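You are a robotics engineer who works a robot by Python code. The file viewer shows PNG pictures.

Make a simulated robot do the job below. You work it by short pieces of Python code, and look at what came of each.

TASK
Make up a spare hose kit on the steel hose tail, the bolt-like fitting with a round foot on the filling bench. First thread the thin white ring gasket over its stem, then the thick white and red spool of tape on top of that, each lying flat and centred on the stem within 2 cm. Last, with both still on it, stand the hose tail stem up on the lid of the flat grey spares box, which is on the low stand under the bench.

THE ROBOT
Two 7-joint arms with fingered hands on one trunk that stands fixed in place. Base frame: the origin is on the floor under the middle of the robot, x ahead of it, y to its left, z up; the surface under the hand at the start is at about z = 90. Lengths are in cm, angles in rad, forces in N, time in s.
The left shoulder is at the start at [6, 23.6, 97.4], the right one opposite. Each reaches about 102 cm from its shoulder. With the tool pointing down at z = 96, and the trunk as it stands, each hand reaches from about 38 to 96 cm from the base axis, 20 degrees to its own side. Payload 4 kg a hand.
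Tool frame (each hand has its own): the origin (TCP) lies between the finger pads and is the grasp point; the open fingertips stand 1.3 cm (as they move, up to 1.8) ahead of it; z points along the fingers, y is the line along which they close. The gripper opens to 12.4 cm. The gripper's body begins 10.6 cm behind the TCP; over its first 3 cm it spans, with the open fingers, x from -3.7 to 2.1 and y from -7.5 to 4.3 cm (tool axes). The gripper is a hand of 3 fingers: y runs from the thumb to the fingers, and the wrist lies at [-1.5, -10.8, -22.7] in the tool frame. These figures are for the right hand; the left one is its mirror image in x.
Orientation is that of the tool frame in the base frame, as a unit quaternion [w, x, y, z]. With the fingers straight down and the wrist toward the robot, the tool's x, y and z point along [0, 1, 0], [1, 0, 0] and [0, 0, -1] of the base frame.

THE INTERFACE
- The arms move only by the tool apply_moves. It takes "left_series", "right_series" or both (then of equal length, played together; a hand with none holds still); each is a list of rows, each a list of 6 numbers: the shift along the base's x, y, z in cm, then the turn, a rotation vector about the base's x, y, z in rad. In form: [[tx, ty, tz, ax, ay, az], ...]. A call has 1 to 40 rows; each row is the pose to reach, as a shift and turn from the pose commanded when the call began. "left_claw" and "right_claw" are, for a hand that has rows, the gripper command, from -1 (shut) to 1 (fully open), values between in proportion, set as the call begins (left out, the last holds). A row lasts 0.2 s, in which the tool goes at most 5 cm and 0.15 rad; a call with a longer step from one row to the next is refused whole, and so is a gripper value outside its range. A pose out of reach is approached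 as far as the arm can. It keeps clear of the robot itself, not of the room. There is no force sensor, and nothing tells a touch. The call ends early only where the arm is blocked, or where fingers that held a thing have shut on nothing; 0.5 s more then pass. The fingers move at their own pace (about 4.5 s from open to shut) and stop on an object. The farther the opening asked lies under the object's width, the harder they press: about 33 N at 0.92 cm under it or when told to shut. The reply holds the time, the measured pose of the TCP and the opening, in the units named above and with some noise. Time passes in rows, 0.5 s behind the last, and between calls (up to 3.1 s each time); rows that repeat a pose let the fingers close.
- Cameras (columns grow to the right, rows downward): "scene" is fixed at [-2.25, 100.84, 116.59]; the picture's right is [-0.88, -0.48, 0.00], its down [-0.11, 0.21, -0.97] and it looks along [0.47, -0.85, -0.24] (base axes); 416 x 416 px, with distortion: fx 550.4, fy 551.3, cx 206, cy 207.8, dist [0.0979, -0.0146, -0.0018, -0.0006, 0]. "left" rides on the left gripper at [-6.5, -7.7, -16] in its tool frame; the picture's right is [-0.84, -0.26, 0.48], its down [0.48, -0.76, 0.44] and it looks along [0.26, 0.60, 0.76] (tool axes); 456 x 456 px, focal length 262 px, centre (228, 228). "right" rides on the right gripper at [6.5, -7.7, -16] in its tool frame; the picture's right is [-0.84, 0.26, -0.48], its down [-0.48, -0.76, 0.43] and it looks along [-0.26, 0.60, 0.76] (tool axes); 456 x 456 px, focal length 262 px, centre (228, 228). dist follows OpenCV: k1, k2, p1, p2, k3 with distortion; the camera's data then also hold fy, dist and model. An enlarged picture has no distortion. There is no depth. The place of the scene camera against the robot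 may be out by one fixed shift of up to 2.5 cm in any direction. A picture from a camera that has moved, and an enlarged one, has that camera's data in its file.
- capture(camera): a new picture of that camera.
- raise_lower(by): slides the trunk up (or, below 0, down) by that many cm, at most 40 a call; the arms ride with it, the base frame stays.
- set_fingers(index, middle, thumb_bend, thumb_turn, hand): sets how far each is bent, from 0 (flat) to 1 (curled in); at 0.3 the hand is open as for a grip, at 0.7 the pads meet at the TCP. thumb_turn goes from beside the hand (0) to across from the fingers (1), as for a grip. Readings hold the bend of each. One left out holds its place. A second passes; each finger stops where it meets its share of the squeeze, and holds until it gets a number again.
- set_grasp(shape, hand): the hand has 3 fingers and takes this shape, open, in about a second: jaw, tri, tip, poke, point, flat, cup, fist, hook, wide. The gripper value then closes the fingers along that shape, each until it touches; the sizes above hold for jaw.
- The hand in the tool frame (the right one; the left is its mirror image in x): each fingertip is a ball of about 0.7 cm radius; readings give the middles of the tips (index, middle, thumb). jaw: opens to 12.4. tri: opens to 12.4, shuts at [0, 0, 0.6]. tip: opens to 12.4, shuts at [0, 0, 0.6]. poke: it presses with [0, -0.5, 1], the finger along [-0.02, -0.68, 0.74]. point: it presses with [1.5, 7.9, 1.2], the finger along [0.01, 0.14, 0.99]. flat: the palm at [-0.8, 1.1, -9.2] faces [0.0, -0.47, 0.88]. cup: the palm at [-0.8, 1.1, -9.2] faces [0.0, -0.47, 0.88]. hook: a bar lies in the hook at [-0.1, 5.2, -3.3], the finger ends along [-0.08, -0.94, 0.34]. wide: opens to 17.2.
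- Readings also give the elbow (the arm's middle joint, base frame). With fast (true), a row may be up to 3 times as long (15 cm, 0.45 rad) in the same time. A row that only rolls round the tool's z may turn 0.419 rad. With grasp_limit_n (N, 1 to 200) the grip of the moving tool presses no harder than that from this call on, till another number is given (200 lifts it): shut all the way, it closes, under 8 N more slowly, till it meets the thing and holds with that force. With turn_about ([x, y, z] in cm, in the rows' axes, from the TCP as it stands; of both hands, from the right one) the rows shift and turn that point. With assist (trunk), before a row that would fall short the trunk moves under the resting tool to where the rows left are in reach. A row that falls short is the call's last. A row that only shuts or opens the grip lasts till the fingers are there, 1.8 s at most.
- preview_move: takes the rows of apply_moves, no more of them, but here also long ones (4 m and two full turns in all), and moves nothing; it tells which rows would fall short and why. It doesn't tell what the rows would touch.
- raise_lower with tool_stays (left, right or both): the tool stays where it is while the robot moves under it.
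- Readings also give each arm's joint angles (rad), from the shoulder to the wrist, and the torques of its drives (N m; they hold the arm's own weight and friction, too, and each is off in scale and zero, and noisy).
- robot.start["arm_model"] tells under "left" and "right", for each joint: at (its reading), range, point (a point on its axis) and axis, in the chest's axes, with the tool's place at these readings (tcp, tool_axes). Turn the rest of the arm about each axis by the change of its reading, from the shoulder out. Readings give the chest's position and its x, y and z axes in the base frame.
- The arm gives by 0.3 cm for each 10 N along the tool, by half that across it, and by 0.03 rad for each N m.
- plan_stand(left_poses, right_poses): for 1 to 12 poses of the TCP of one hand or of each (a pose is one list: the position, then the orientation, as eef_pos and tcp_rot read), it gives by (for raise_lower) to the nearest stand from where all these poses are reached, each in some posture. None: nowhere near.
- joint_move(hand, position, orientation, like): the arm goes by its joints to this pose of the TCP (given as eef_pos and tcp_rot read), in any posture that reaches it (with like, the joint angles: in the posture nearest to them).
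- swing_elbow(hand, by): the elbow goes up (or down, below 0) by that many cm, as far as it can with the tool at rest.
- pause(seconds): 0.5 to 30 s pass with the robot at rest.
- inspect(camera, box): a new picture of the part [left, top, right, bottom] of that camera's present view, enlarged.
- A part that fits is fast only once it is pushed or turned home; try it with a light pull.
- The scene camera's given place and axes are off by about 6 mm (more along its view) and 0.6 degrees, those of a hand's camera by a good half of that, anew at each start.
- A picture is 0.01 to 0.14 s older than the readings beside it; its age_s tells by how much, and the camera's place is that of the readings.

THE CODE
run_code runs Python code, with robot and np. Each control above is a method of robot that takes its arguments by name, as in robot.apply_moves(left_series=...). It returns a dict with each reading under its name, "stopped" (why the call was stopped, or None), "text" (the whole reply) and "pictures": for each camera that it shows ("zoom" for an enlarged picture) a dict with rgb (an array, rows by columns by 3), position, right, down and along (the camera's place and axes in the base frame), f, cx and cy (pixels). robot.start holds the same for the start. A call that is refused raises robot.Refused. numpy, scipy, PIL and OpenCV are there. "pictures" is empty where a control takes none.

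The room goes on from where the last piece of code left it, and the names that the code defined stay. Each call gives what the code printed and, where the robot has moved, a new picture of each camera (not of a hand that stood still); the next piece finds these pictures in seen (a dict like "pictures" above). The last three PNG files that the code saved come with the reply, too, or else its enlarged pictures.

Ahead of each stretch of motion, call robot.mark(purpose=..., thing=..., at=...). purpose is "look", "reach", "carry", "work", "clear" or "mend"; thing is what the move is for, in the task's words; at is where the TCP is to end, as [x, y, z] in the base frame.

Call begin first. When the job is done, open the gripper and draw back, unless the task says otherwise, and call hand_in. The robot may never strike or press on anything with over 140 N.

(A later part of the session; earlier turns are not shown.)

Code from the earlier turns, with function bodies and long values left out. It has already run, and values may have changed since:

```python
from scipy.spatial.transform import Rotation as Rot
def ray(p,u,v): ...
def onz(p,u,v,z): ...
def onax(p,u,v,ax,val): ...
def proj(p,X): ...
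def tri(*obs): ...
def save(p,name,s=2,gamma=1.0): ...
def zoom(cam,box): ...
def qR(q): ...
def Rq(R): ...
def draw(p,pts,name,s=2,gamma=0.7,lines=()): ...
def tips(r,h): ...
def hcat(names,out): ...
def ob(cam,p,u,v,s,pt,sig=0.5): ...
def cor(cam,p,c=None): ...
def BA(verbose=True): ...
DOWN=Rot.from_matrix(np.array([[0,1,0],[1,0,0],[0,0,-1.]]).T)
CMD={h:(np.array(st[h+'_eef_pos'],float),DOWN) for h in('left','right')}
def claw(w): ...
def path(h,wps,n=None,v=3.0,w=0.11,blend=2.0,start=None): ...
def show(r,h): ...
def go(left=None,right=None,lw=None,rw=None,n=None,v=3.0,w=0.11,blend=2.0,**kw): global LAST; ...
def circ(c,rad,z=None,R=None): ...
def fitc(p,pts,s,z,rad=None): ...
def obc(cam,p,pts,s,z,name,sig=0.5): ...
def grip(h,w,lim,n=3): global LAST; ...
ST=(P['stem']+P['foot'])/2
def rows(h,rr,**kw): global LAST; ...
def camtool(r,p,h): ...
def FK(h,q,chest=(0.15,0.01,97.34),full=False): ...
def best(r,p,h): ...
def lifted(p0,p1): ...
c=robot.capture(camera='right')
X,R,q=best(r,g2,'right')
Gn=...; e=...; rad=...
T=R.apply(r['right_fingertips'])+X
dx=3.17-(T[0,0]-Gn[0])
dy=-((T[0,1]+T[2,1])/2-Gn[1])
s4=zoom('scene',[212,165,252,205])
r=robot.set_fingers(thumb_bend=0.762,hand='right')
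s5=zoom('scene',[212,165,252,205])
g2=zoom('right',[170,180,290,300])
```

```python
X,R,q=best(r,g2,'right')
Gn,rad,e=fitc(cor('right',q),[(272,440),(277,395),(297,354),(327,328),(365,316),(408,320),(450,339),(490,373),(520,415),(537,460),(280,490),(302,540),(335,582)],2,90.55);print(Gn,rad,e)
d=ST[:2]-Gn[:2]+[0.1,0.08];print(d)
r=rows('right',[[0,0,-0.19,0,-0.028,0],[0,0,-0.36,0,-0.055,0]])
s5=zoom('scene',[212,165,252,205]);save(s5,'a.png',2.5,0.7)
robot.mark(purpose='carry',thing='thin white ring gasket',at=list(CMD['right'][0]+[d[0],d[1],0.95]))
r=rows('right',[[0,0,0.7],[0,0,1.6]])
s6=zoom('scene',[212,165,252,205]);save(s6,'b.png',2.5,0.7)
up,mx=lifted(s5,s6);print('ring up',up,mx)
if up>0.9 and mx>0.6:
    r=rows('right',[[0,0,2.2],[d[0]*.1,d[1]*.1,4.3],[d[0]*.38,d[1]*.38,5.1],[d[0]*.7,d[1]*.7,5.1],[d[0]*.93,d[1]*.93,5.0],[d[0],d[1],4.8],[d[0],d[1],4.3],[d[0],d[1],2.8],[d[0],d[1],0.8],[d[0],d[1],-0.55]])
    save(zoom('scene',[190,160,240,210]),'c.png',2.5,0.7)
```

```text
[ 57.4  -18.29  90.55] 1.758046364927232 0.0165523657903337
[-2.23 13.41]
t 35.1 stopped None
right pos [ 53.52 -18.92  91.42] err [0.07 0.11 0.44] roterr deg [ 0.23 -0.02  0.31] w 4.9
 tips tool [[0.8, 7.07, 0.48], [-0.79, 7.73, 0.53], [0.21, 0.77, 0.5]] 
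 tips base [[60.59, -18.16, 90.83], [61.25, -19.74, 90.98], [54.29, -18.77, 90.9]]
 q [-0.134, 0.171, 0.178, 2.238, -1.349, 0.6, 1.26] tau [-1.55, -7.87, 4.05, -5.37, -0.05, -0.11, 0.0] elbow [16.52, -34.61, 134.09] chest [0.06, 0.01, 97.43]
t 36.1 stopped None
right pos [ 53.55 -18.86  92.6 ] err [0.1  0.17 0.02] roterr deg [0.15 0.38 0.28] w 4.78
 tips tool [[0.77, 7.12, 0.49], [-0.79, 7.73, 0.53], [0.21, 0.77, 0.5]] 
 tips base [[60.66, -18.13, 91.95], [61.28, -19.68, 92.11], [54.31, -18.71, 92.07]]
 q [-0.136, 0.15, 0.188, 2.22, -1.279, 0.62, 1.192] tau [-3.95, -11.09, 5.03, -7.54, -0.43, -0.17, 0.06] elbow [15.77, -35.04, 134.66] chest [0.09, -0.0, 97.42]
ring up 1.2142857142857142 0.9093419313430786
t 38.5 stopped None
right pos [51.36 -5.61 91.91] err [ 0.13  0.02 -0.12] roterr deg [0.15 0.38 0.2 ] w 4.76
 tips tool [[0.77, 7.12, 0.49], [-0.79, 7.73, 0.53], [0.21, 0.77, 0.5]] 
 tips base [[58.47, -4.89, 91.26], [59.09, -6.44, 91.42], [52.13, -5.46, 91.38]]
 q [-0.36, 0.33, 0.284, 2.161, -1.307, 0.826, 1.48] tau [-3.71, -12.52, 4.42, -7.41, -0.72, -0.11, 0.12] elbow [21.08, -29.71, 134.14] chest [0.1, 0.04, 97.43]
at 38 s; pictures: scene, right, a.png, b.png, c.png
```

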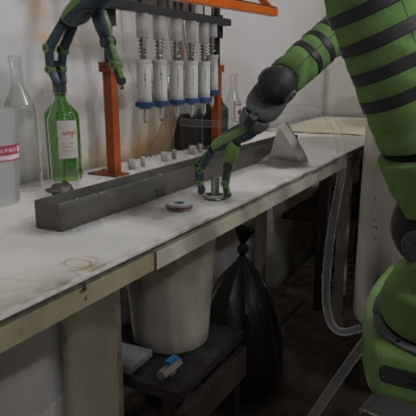

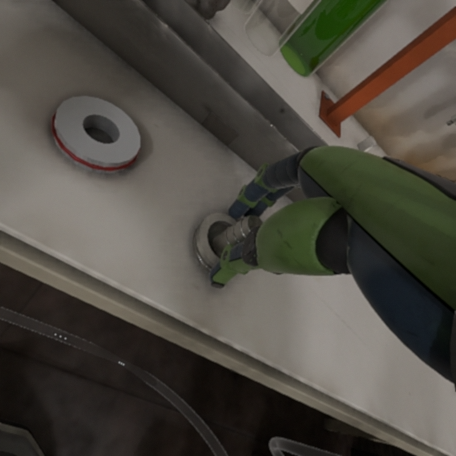

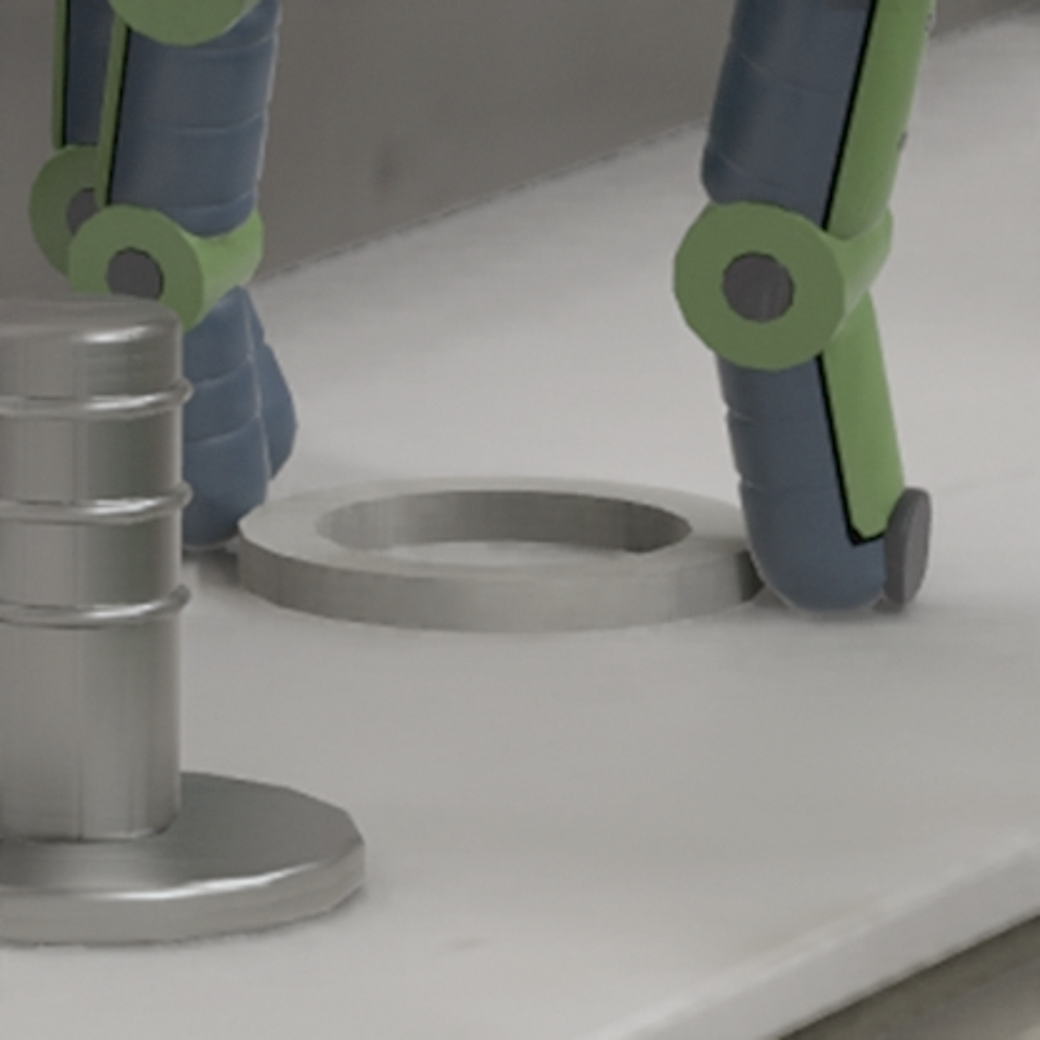

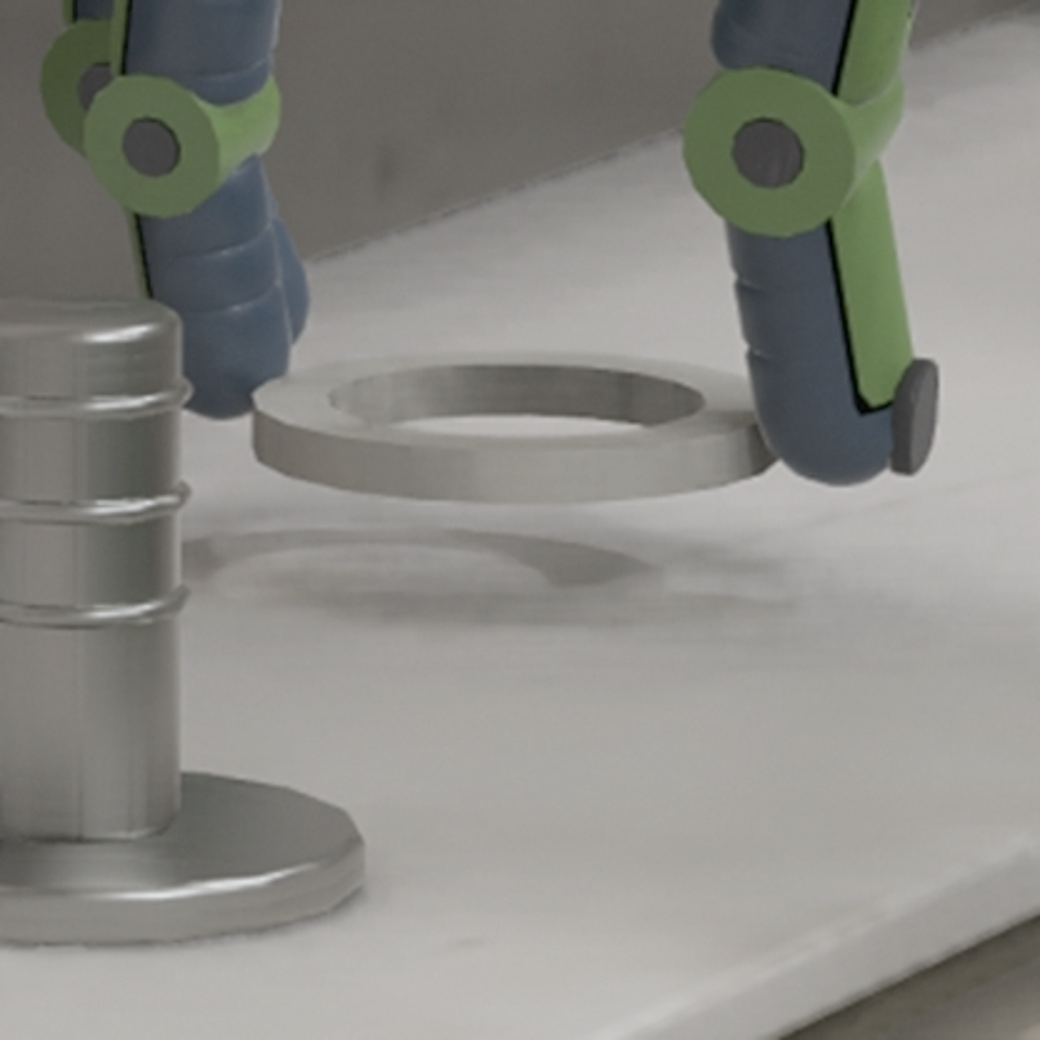

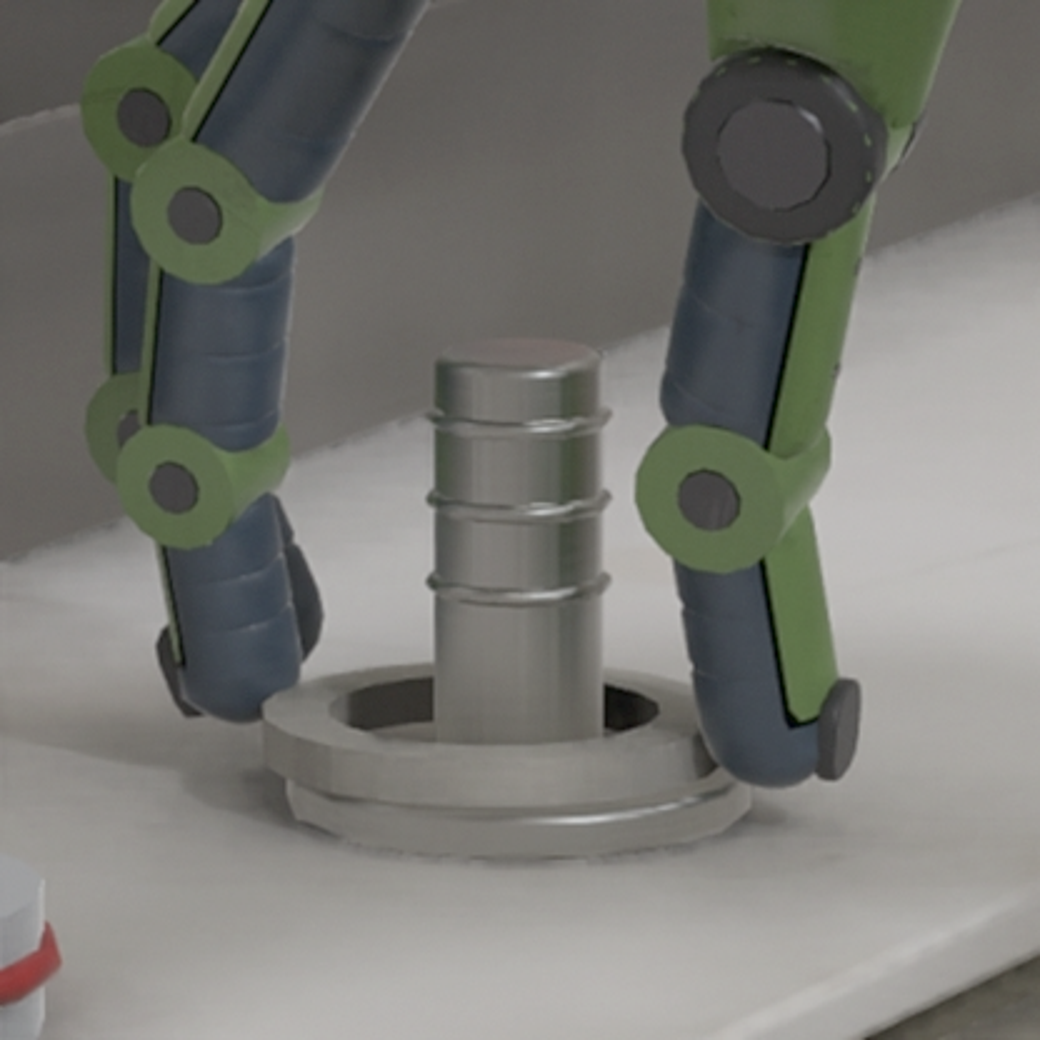

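```python
robot.mark(purpose='clear',thing='thin white ring gasket',at=list(CMD['right'][0]+[0,0,5.5]))
r=robot.set_fingers(index=0.265,middle=0.265,thumb_bend=0.71,hand='right');LAST=r;show(r,'right');print(r['right_bend'])
sp1=zoom('right',[45,85,145,185]);save(sp1,'a.png',2,0.8);rsp1=r
save(zoom('scene',[190,160,240,210]),'c.png',2,0.7)
```

```text
t 39.3 stopped None
right pos [51.37 -5.61 91.92] err [ 0.14  0.02 -0.11] roterr deg [0.15 0.38 0.28] w 6.64
 tips tool [[0.84, 7.7, 0.3], [-0.88, 7.63, 0.41], [-0.06, -0.36, 0.67]] 
 tips base [[59.06, -4.79, 91.45], [59.0, -6.51, 91.56], [51.0, -5.76, 91.27]]
 q [-0.36, 0.328, 0.284, 2.161, -1.307, 0.824, 1.48] tau [-3.38, -13.37, 4.69, -7.26, -0.66, 0.0, 0.08] elbow [20.48, -29.42, 133.68] chest [0.1, 0.03, 97.42]
[0.26, 0.26, 0.72, 1.0]
at 39 s; pictures: scene, right, a.png, c.png
```

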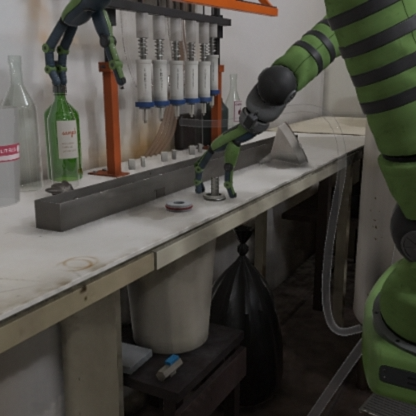

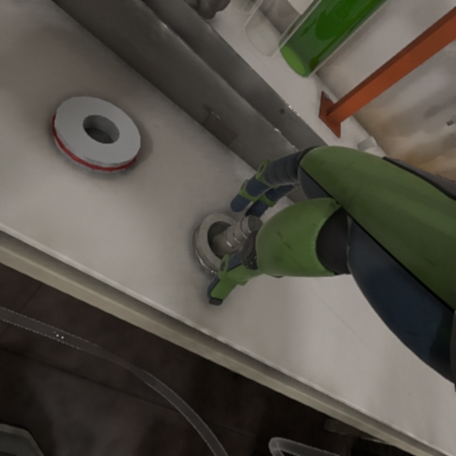

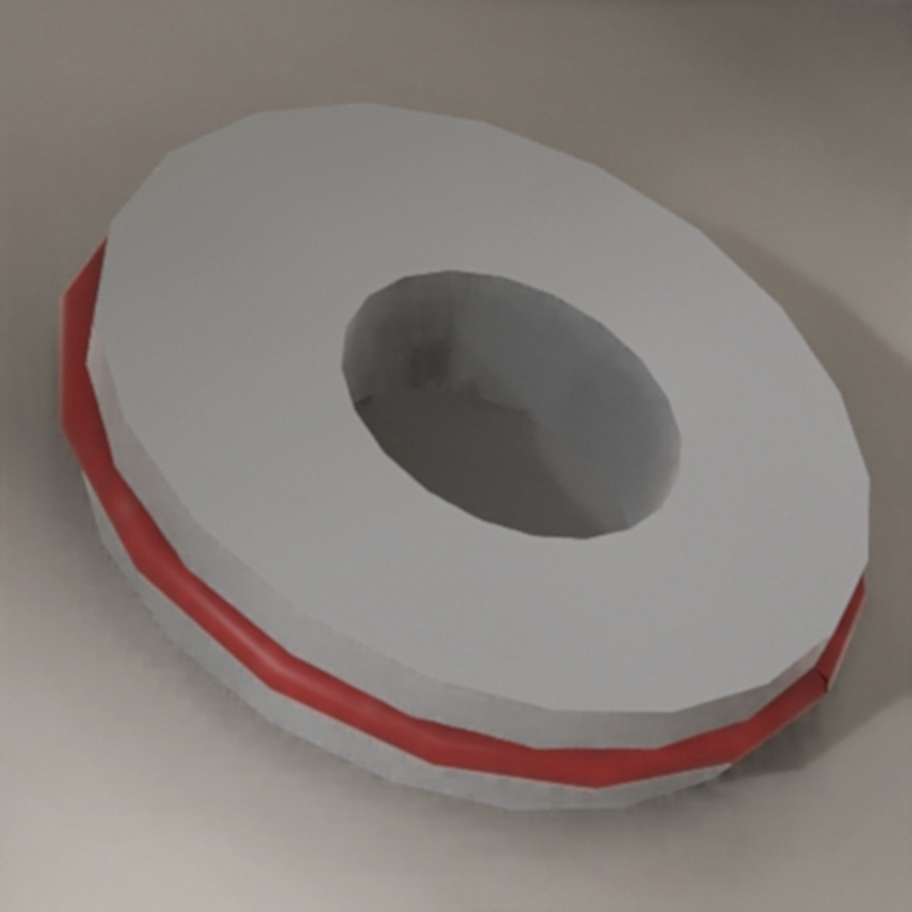

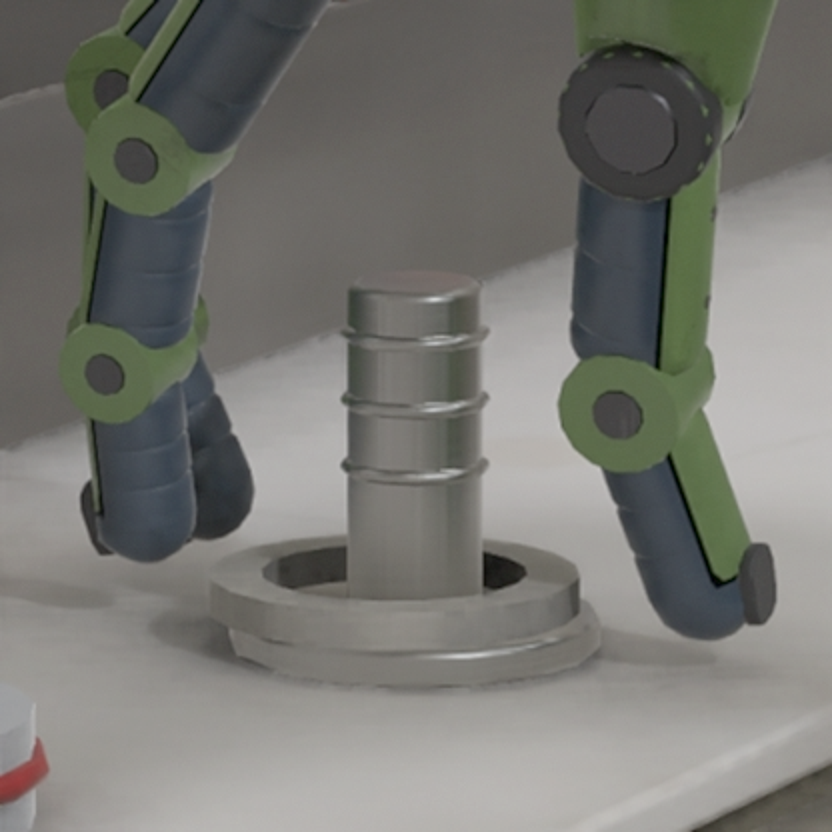

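```python
X,R,q=best(r,sp1,'right')
obc('right',q,[(342,362),(349,324),(371,294),(406,275),(452,270),(502,277),(554,294),(601,322),(642,359),(669,400),(682,441),(678,479),(659,510),(626,531),(582,539),(532,534),(478,517),(426,489),(383,451),(354,407)],2,91.55,'spool')
print(fitc(cor('right',q),[(90,335),(108,232),(166,154),(257,112),(365,102),(484,121),(597,166),(699,229),(779,303),(839,389),(869,480),(868,566),(831,640),(761,690),(662,713),(547,707)],2,91.55))
P,ZB=BA()
SP=P['spool']
RS=Rot.from_rotvec([-0.07,0.035,0])*DOWN
off=RS.apply([-0.0,4.0,0.46]);tgt=np.array([SP[0],SP[1],90.97])-off;print(tgt)
c=CMD['right'][0]
wp=[c+[0,0,5.9],([tgt[0],tgt[1],97.6],RS),tgt+[0,0,1.6]]
rr,_=path('right',wp,v=2.6,blend=1.2);print(rr+np.r_[c,0,0,0])
print(robot.preview_move(right_series=rr.tolist())['text'])
```

```text
spool [56.99  6.97 91.55] 1.183 0.01
(array([56.98,  6.97, 91.55]), np.float64(2.690406838138485), np.float64(0.030002917308638022))
scene [-0.75 -1.04  0.49] [-0.05 -0.23 -0.13]
left [0.29 0.03 0.18] [0.03 0.01 0.15]
right [ 0.06  0.26 -0.33] [ 0.18 -0.08 -0.22]
bench 90.15925147657588 0.07703600626687064 cost 10.790575874859822 max 1.497528436620642 32
b2 [ 94.01 -32.69  93.03] [0.23 0.17 0.18]
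foot [55.09 -4.93 90.62] [0.09 0.1  0.09]
gask [ 57.   -17.95  90.65] [0.09 0.08 0.08]
n1 [ 91.04 -30.14 103.32] [0.21 0.13 0.15]
n2 [ 91.05 -38.25 103.34] [0.24 0.16 0.16]
spool [56.97  6.96 91.56] [0.09 0.1  0.08]
spot [67.5  34.75 90.15] [0.14 0.14 0.09]
stem [55.06 -5.01 95.02] [0.08 0.11 0.08]
t1 [71.93 31.36 95.23] [0.12 0.12 0.11]
t2 [66.   31.35 95.24] [0.13 0.12 0.11]
t3 [66.   31.35 90.15] [0.14 0.13 0.09]
[52.98  7.   91.57]
[[51.23 -5.63 92.67  0.    0.    0.  ]
 [51.23 -5.63 94.11  0.    0.   -0.  ]
 [51.23 -5.57 96.3   0.    0.   -0.  ]
 [51.37 -4.63 97.73  0.    0.   -0.  ]
 [51.67 -2.42 97.84  0.02  0.01 -0.  ]
 [52.   -0.04 97.78  0.03  0.01 -0.  ]
 [52.34  2.34 97.72  0.04  0.02 -0.  ]
 [52.67  4.71 97.65  0.05  0.03 -0.  ]
 [52.93  6.57 97.08  0.06  0.03 -0.  ]
 [52.98  6.99 95.24  0.06  0.03 -0.  ]
 [52.98  7.   93.81  0.06  0.03 -0.  ]
 [52.98  7.   93.17  0.06  0.03 -0.  ]]
every row is in reach
right fingertips at the last pose, as now bent (base frame): [[60.6, 7.9, 92.5], [60.6, 6.2, 92.4], [52.5, 7.0, 92.5]]
at 39 s; pictures: scene
```

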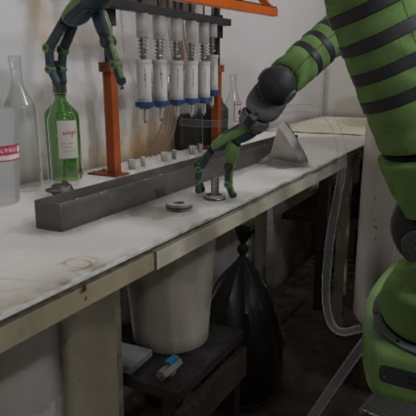

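```python
robot.mark(purpose='reach',thing='thick white and red spool of tape',at=list(tgt))
r=go(right=[c+[0,0,5.2],([tgt[0]-0.1,tgt[1],96.6],RS),tgt+[-0.1,-0.04,1.6]],v=2.6,blend=1.2)
g3=zoom('right',[160,190,280,310]);X,R,q=best(r,g3,'right')
draw(cor('right',q),R.apply(r['right_fingertips'])+X,'a.png',lines=[circ(SP,2.69),circ(SP,1.18)])
s3=zoom('scene',[155,175,205,225]);draw(cor('scene',s3),R.apply(r['right_fingertips'])+X,'b.png',lines=[circ(SP,2.69)])
```

```text
t 42.0 stopped None
right pos [52.94  7.01 93.25] err [0.06 0.05 0.08] roterr deg [-0.04 -0.06 -0.08] w 6.72
 tips tool [[0.84, 7.7, 0.3], [-0.88, 7.63, 0.41], [-0.02, -0.46, 0.66]] 
 tips base [[60.63, 7.81, 92.63], [60.55, 6.08, 92.65], [52.46, 6.94, 92.61]]
 q [-0.489, 0.548, 0.351, 1.89, -1.21, 0.96, 1.503] tau [-4.45, -16.04, 5.31, -7.17, -0.81, -0.22, 0.11] elbow [26.61, -23.03, 131.64] chest [0.11, 0.06, 97.37]
at 42 s; pictures: scene, right, a.png, b.png
```

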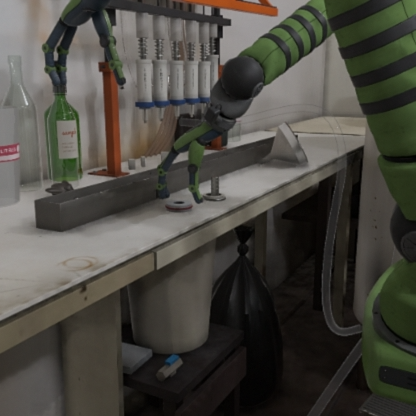

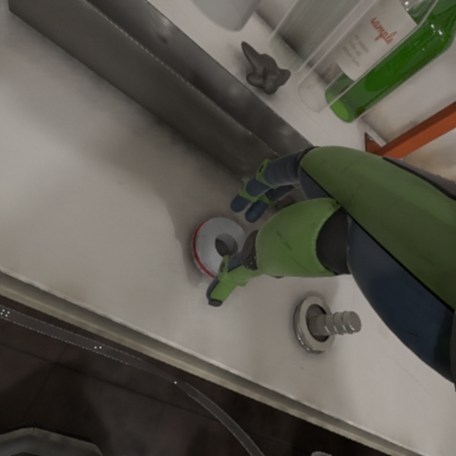

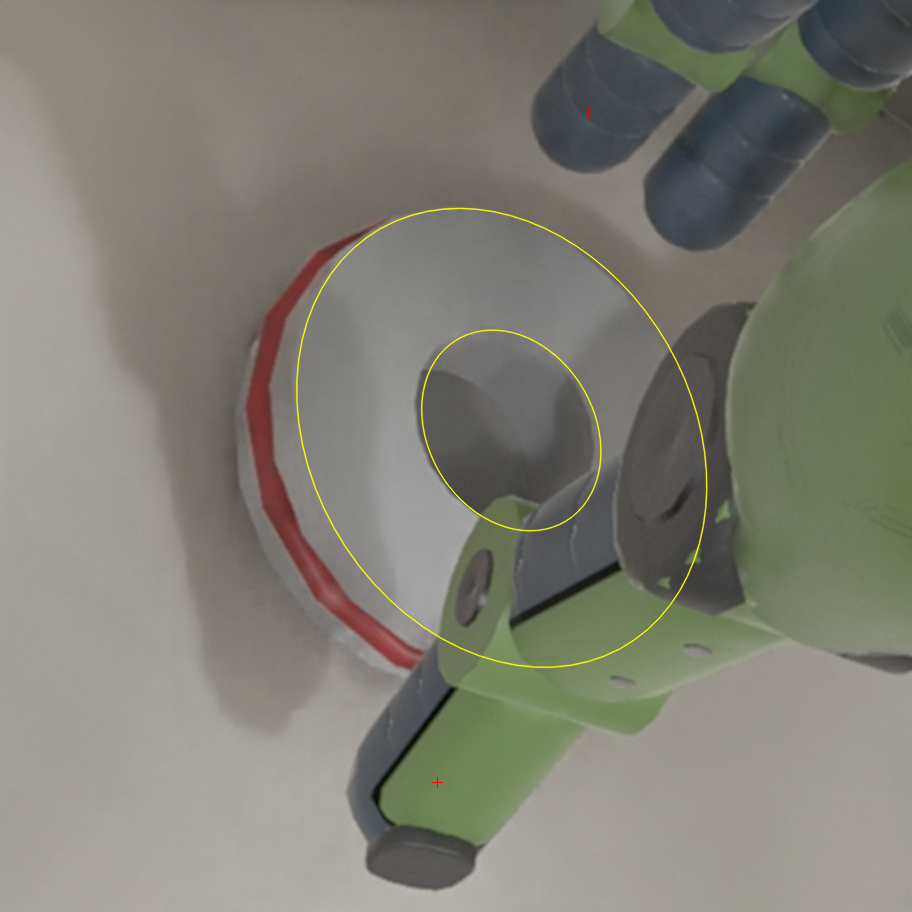

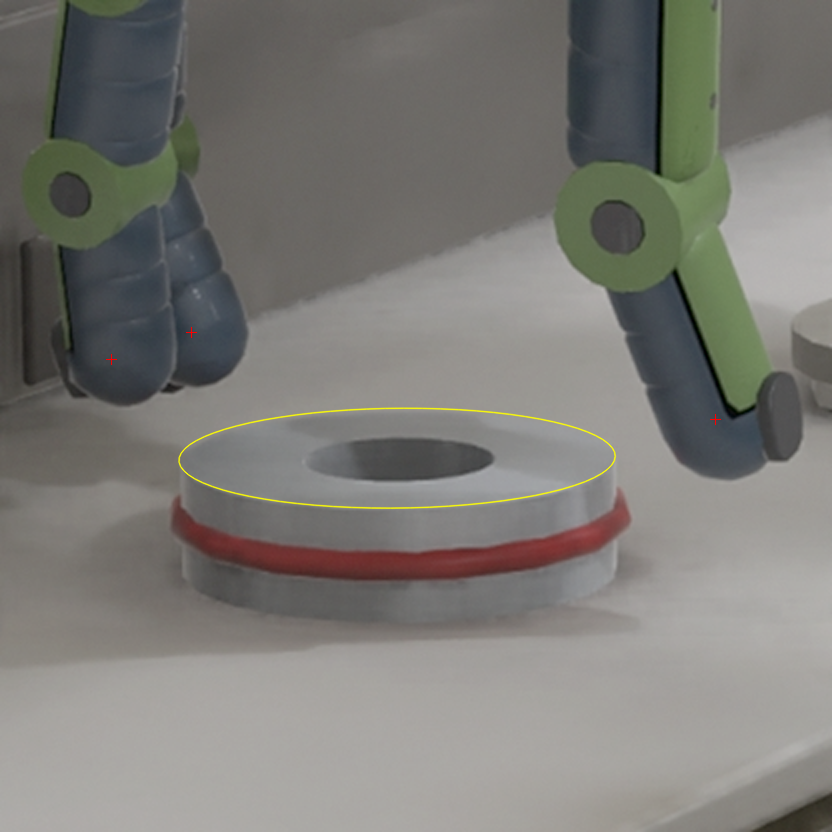

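```python
r=rows('right',[[-0.03,0,-0.5],[-0.08,0.02,-1.2],[-0.1,0.03,-1.62]],grasp_limit_n=8)
r=robot.set_fingers(index=0.295,middle=0.295,thumb_bend=0.765,hand='right');LAST=r;show(r,'right');print(r['right_bend'])
g3=zoom('right',[160,190,280,310]);X,R,q=best(r,g3,'right')
draw(cor('right',q),R.apply(r['right_fingertips'])+X,'a.png',lines=[circ(SP,2.69),circ(SP,1.18)])
s3=zoom('scene',[155,175,205,225]);draw(cor('scene',s3),R.apply(r['right_fingertips'])+X,'b.png',lines=[circ(SP,2.69)])
```

```text
t 43.2 stopped None
right pos [52.83  6.95 91.47] err [ 0.05 -0.04 -0.08] roterr deg [-0.12 -0.14  0.09] w 6.72
 tips tool [[0.84, 7.7, 0.3], [-0.88, 7.63, 0.41], [-0.02, -0.46, 0.66]] 
 tips base [[60.51, 7.77, 90.86], [60.44, 6.04, 90.88], [52.35, 6.88, 90.83]]
 q [-0.494, 0.567, 0.333, 1.913, -1.246, 0.935, 1.548] tau [-3.96, -16.17, 4.46, -6.52, -0.64, -0.07, 0.13] elbow [26.97, -22.35, 131.4] chest [0.1, 0.06, 97.38]
t 44.5 stopped None
right pos [52.85  6.98 91.44] err [ 0.07 -0.01 -0.11] roterr deg [ 0.04 -0.3   0.09] w 5.22
 tips tool [[0.68, 7.21, 0.45], [-0.92, 7.18, 0.47], [0.28, 0.53, 0.61]] 
 tips base [[60.04, 7.63, 90.73], [60.02, 6.03, 90.82], [53.36, 7.22, 90.8]]
 q [-0.496, 0.567, 0.333, 1.915, -1.248, 0.935, 1.55] tau [-3.49, -15.52, 4.93, -6.39, -0.23, 0.11, 0.06] elbow [26.97, -22.35, 131.4] chest [0.11, 0.06, 97.37]
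[0.28, 0.29, 0.75, 1.0]
at 44 s; pictures: scene, right, a.png, b.png
```

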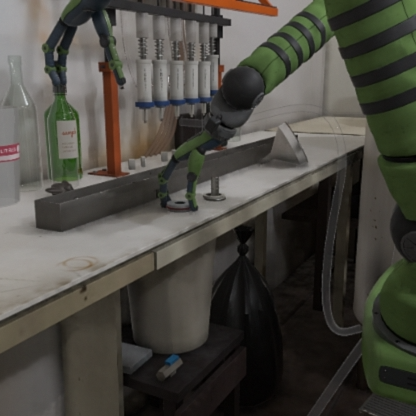

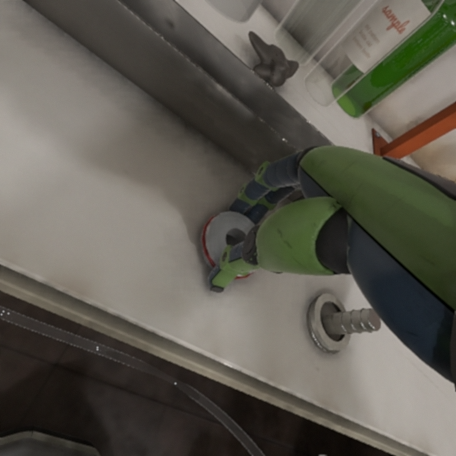

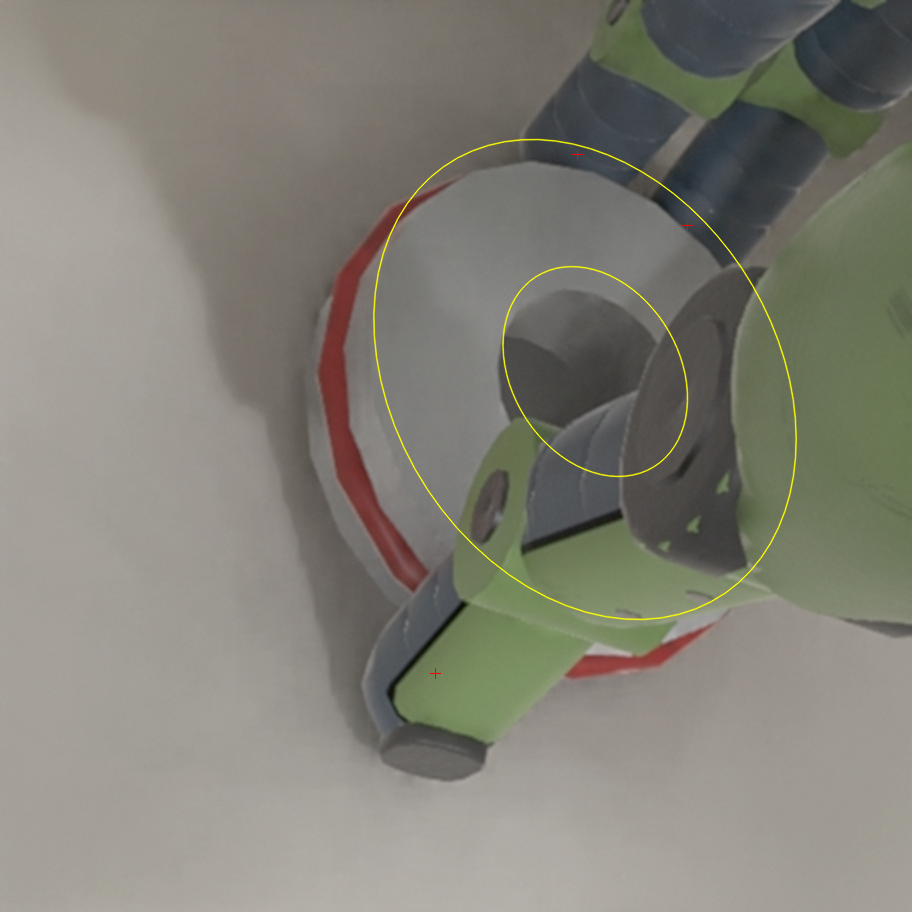

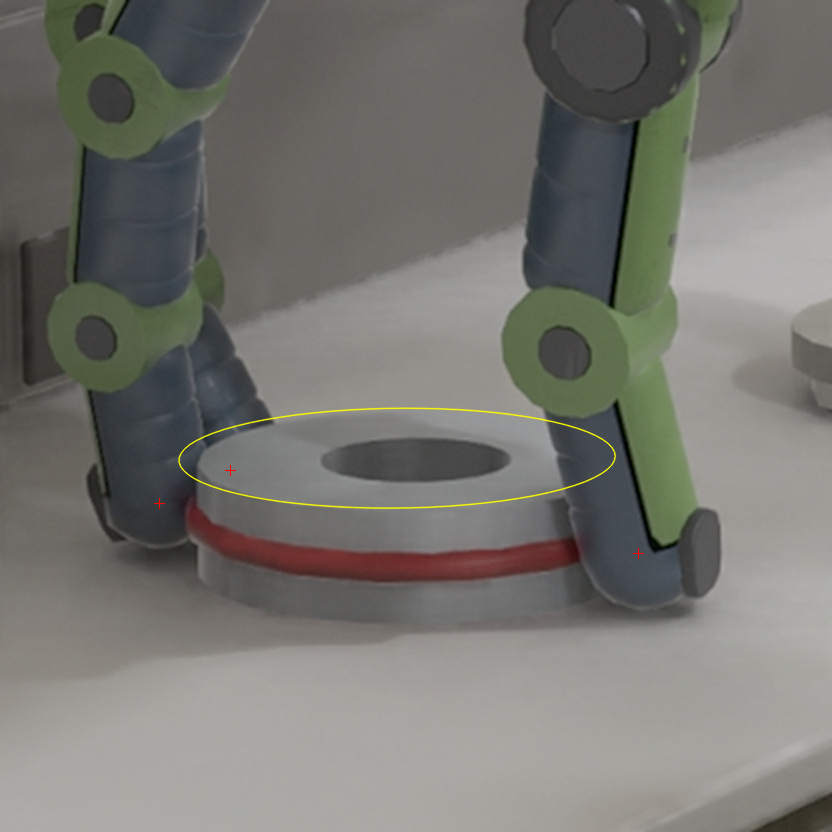

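```python
def redrow(p):
    a=p['rgb'].astype(int);m=(a[...,0]>1.7*a[...,1])&(a[...,0]>1.7*a[...,2])&(a[...,0]>45)
    v,u=np.nonzero(m);return u.mean(),v.mean(),m.sum()
d=np.array([55.07-56.73,-4.97-6.97])
robot.mark(purpose='carry',thing='thick white and red spool of tape',at=list(CMD['right'][0]+[d[0],d[1],1.0]))
r=rows('right',[[0,0,0.03],[0,0,0.25],[0,0,0.8],[0,0,1.6]])
s4=zoom('scene',[155,175,205,225]);save(s4,'a.png',1.5,0.7)
up=(redrow(s3)[1]-redrow(s4)[1])/40;print('up',up)
if up>1.2:
    c=CMD['right'][0]
    r=go(right=[c+[d[0]*.15,d[1]*.15,4.4],c+[d[0],d[1],4.4],c+[d[0],d[1],3.75]],v=2.4,blend=1.0)
    g4=zoom('right',[160,190,280,310]);X,R,q=best(r,g4,'right')
    draw(cor('right',q),[P['stem']],'b.png',lines=[circ(P['stem'],.88),circ(P['foot'],2.42),circ(P['foot'],.93)])
    s5=zoom('scene',[190,155,240,205]);save(s5,'c.png',2.5,0.7)
```

```text
t 45.7 stopped None
right pos [52.74  7.18 93.19] err [-0.04  0.19  0.04] roterr deg [-0.12  0.02  0.  ] w 5.22
 tips tool [[0.68, 7.21, 0.45], [-0.92, 7.18, 0.47], [0.28, 0.53, 0.61]] 
 tips base [[59.93, 7.82, 92.44], [59.9, 6.22, 92.53], [53.25, 7.41, 92.54]]
 q [-0.496, 0.546, 0.347, 1.894, -1.208, 0.96, 1.506] tau [-4.33, -16.95, 5.51, -7.88, -0.6, 0.02, 0.08] elbow [26.12, -22.81, 131.79] chest [0.11, 0.06, 97.37]
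up 1.6162394447561355
t 47.8 stopped None
right pos [50.94 -4.82 96.95] err [-0.18  0.13  0.05] roterr deg [ 0.04  0.02 -0.  ] w 5.22
 tips tool [[0.68, 7.21, 0.45], [-0.92, 7.18, 0.47], [0.28, 0.53, 0.61]] 
 tips base [[58.13, -4.18, 96.2], [58.1, -5.78, 96.29], [51.45, -4.58, 96.3]]
 q [-0.34, 0.255, 0.33, 2.082, -1.108, 0.852, 1.3] tau [-3.27, -12.4, 4.44, -7.7, -0.69, -0.3, 0.07] elbow [18.61, -30.83, 134.35] chest [0.09, 0.03, 97.37]
at 48 s; pictures: scene, right, a.png, b.png, c.png
```

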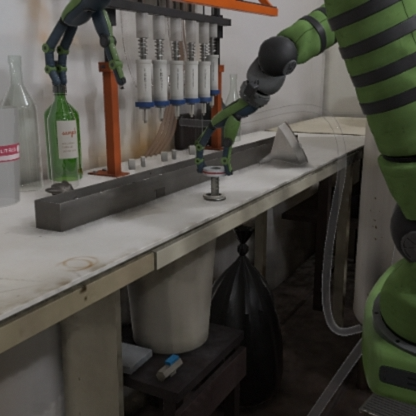

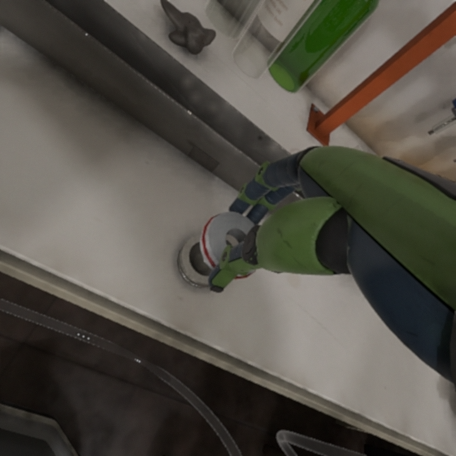

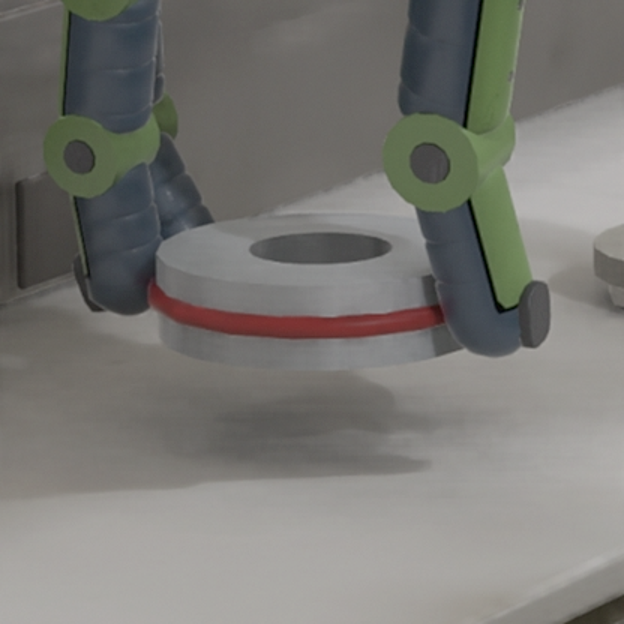

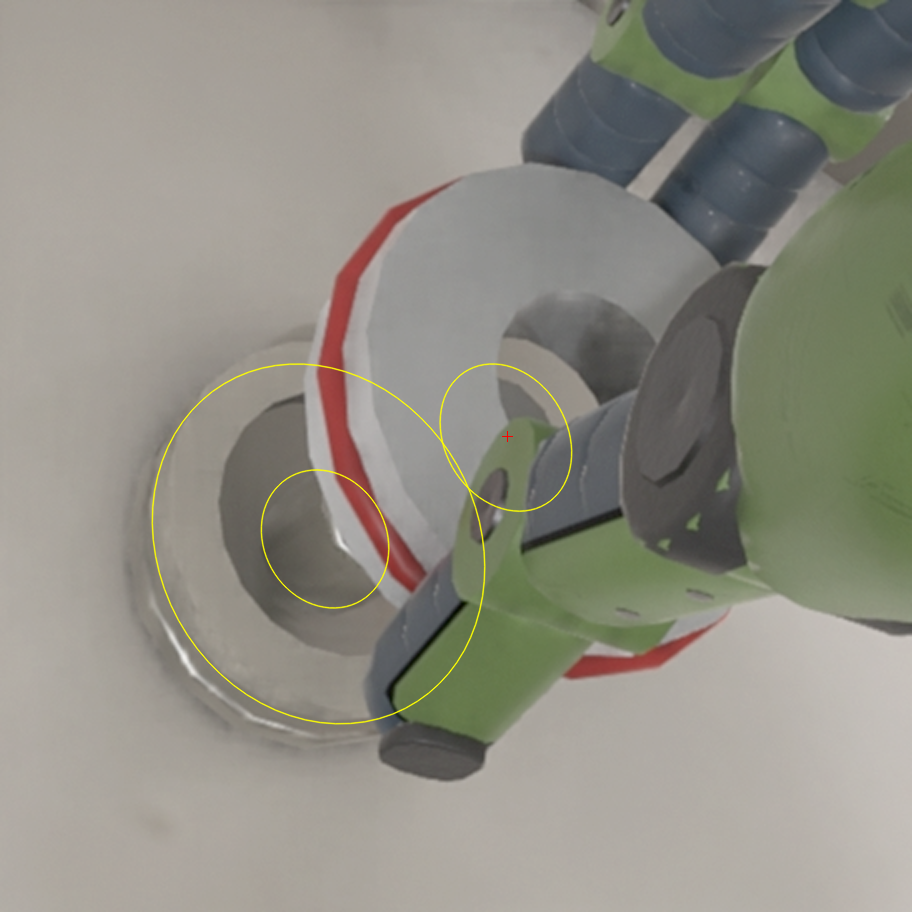

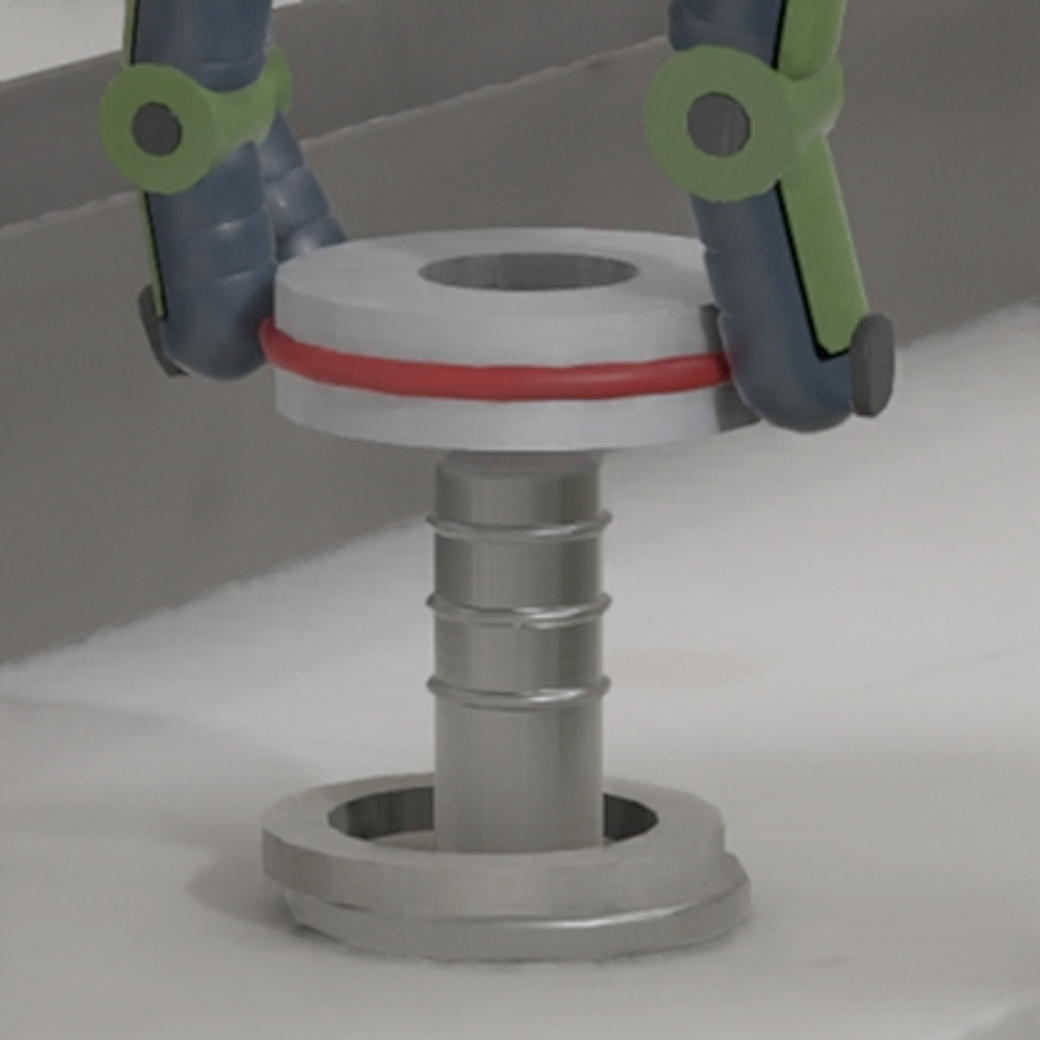

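```python
qq=cor('right',q);zt_=91.55+5.37
print('hole',fitc(qq,[(498,363),(503,333),(519,308),(545,293),(575,291),(607,299),(637,319),(656,343),(501,396),(512,420)],2,zt_,1.18))
print('outer',fitc(qq,[(366,335),(380,265),(414,211),(467,175),(531,163),(598,173),(662,205),(720,263),(372,410),(400,485),(445,550)],2,zt_,2.69))
print('outer free',fitc(qq,[(366,335),(380,265),(414,211),(467,175),(531,163),(598,173),(662,205),(720,263),(372,410),(400,485),(445,550)],2,zt_))
print('foot',fitc(qq,[(152,608),(190,672),(250,719),(315,738),(375,730),(142,540)],2,90.6,2.39))
print('stem',fitc(qq,[(499,381),(525,392),(544,410),(549,422)],2,95.0,.88))
sc=cor('scene',s5);print(onax(sc,529/2.5,272/2.5,1,-4.9),onax(sc,518/2.5,460/2.5,1,-4.97))
g5=zoom('right',[215,220,250,255]);X,R,q5=best(r,g5,'right')
draw(cor('right',q5),[P['stem']],'b.png',lines=[circ(P['stem'],.88)])
g6=zoom('right',[172,232,232,292]);X,R,q6=best(r,g6,'right')
a=g6['rgb'].astype(float);a=np.clip((a-50)*2.4,0,255).astype(np.uint8);save(a,'c.png')
```

```text
hole (array([54.86, -4.97, 96.92]), 1.18, np.float64(0.0420682427510819))
outer (array([54.86, -4.94, 96.92]), 2.69, np.float64(0.05103698664707901))
outer free (array([54.84, -4.98, 96.92]), np.float64(2.725016373341601), np.float64(0.02961977799986304))
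foot (array([54.81, -4.87, 90.6 ]), 2.39, np.float64(0.021673409315124292))
stem (array([54.83, -4.97, 95.  ]), 0.88, np.float64(0.020308393067370756))
[54.81 -4.9  97.1 ] [54.96 -4.97 95.06]
at 48 s; pictures: b.png, c.png
```

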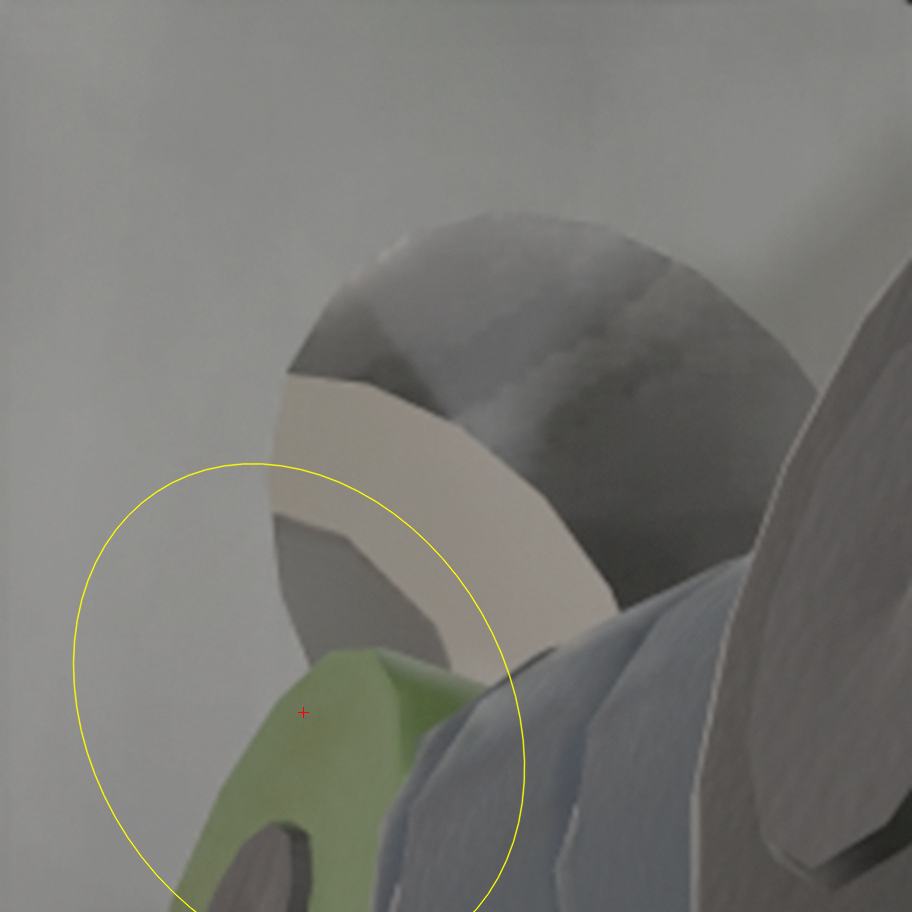

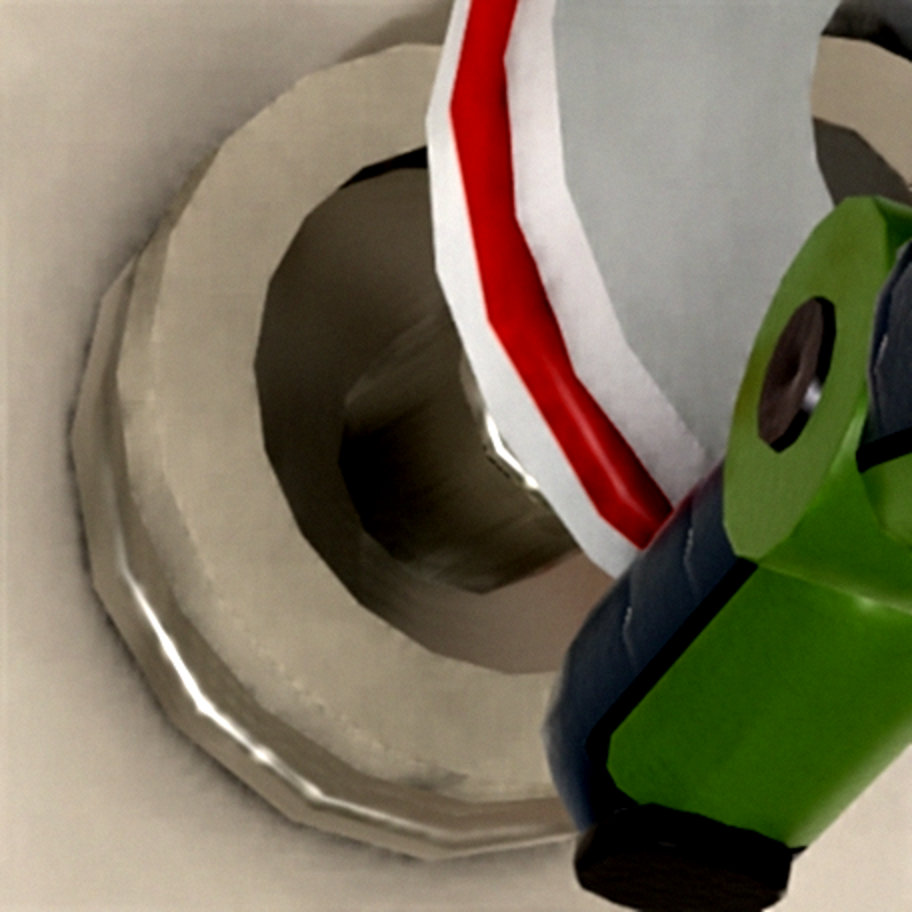

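```python
r=rows('right',[[0.08,0.01,-0.15],[0.11,0.01,-0.45],[0.11,0.01,-0.85],[0.11,0.01,-1.4],[0.11,0.01,-2.1],[0.11,0.01,-2.9],[0.11,0.01,-3.6],[0.11,0.01,-4.2],[0.11,0.01,-4.5]])
s5=zoom('scene',[190,160,240,210]);save(s5,'c.png',2,0.7)
```

```text
t 50.0 stopped None
right pos [51.32 -4.8  92.53] err [0.09 0.14 0.13] roterr deg [ 0.04  0.02 -0.  ] w 5.24
 tips tool [[0.68, 7.21, 0.45], [-0.92, 7.18, 0.47], [0.28, 0.53, 0.61]] 
 tips base [[58.51, -4.16, 91.78], [58.48, -5.76, 91.87], [51.83, -4.56, 91.88]]
 q [-0.346, 0.316, 0.288, 2.142, -1.237, 0.787, 1.44] tau [-3.44, -12.39, 4.24, -6.76, -0.59, -0.21, 0.11] elbow [20.8, -30.12, 134.05] chest [0.09, 0.03, 97.37]
at 50 s; pictures: scene, right, c.png
```

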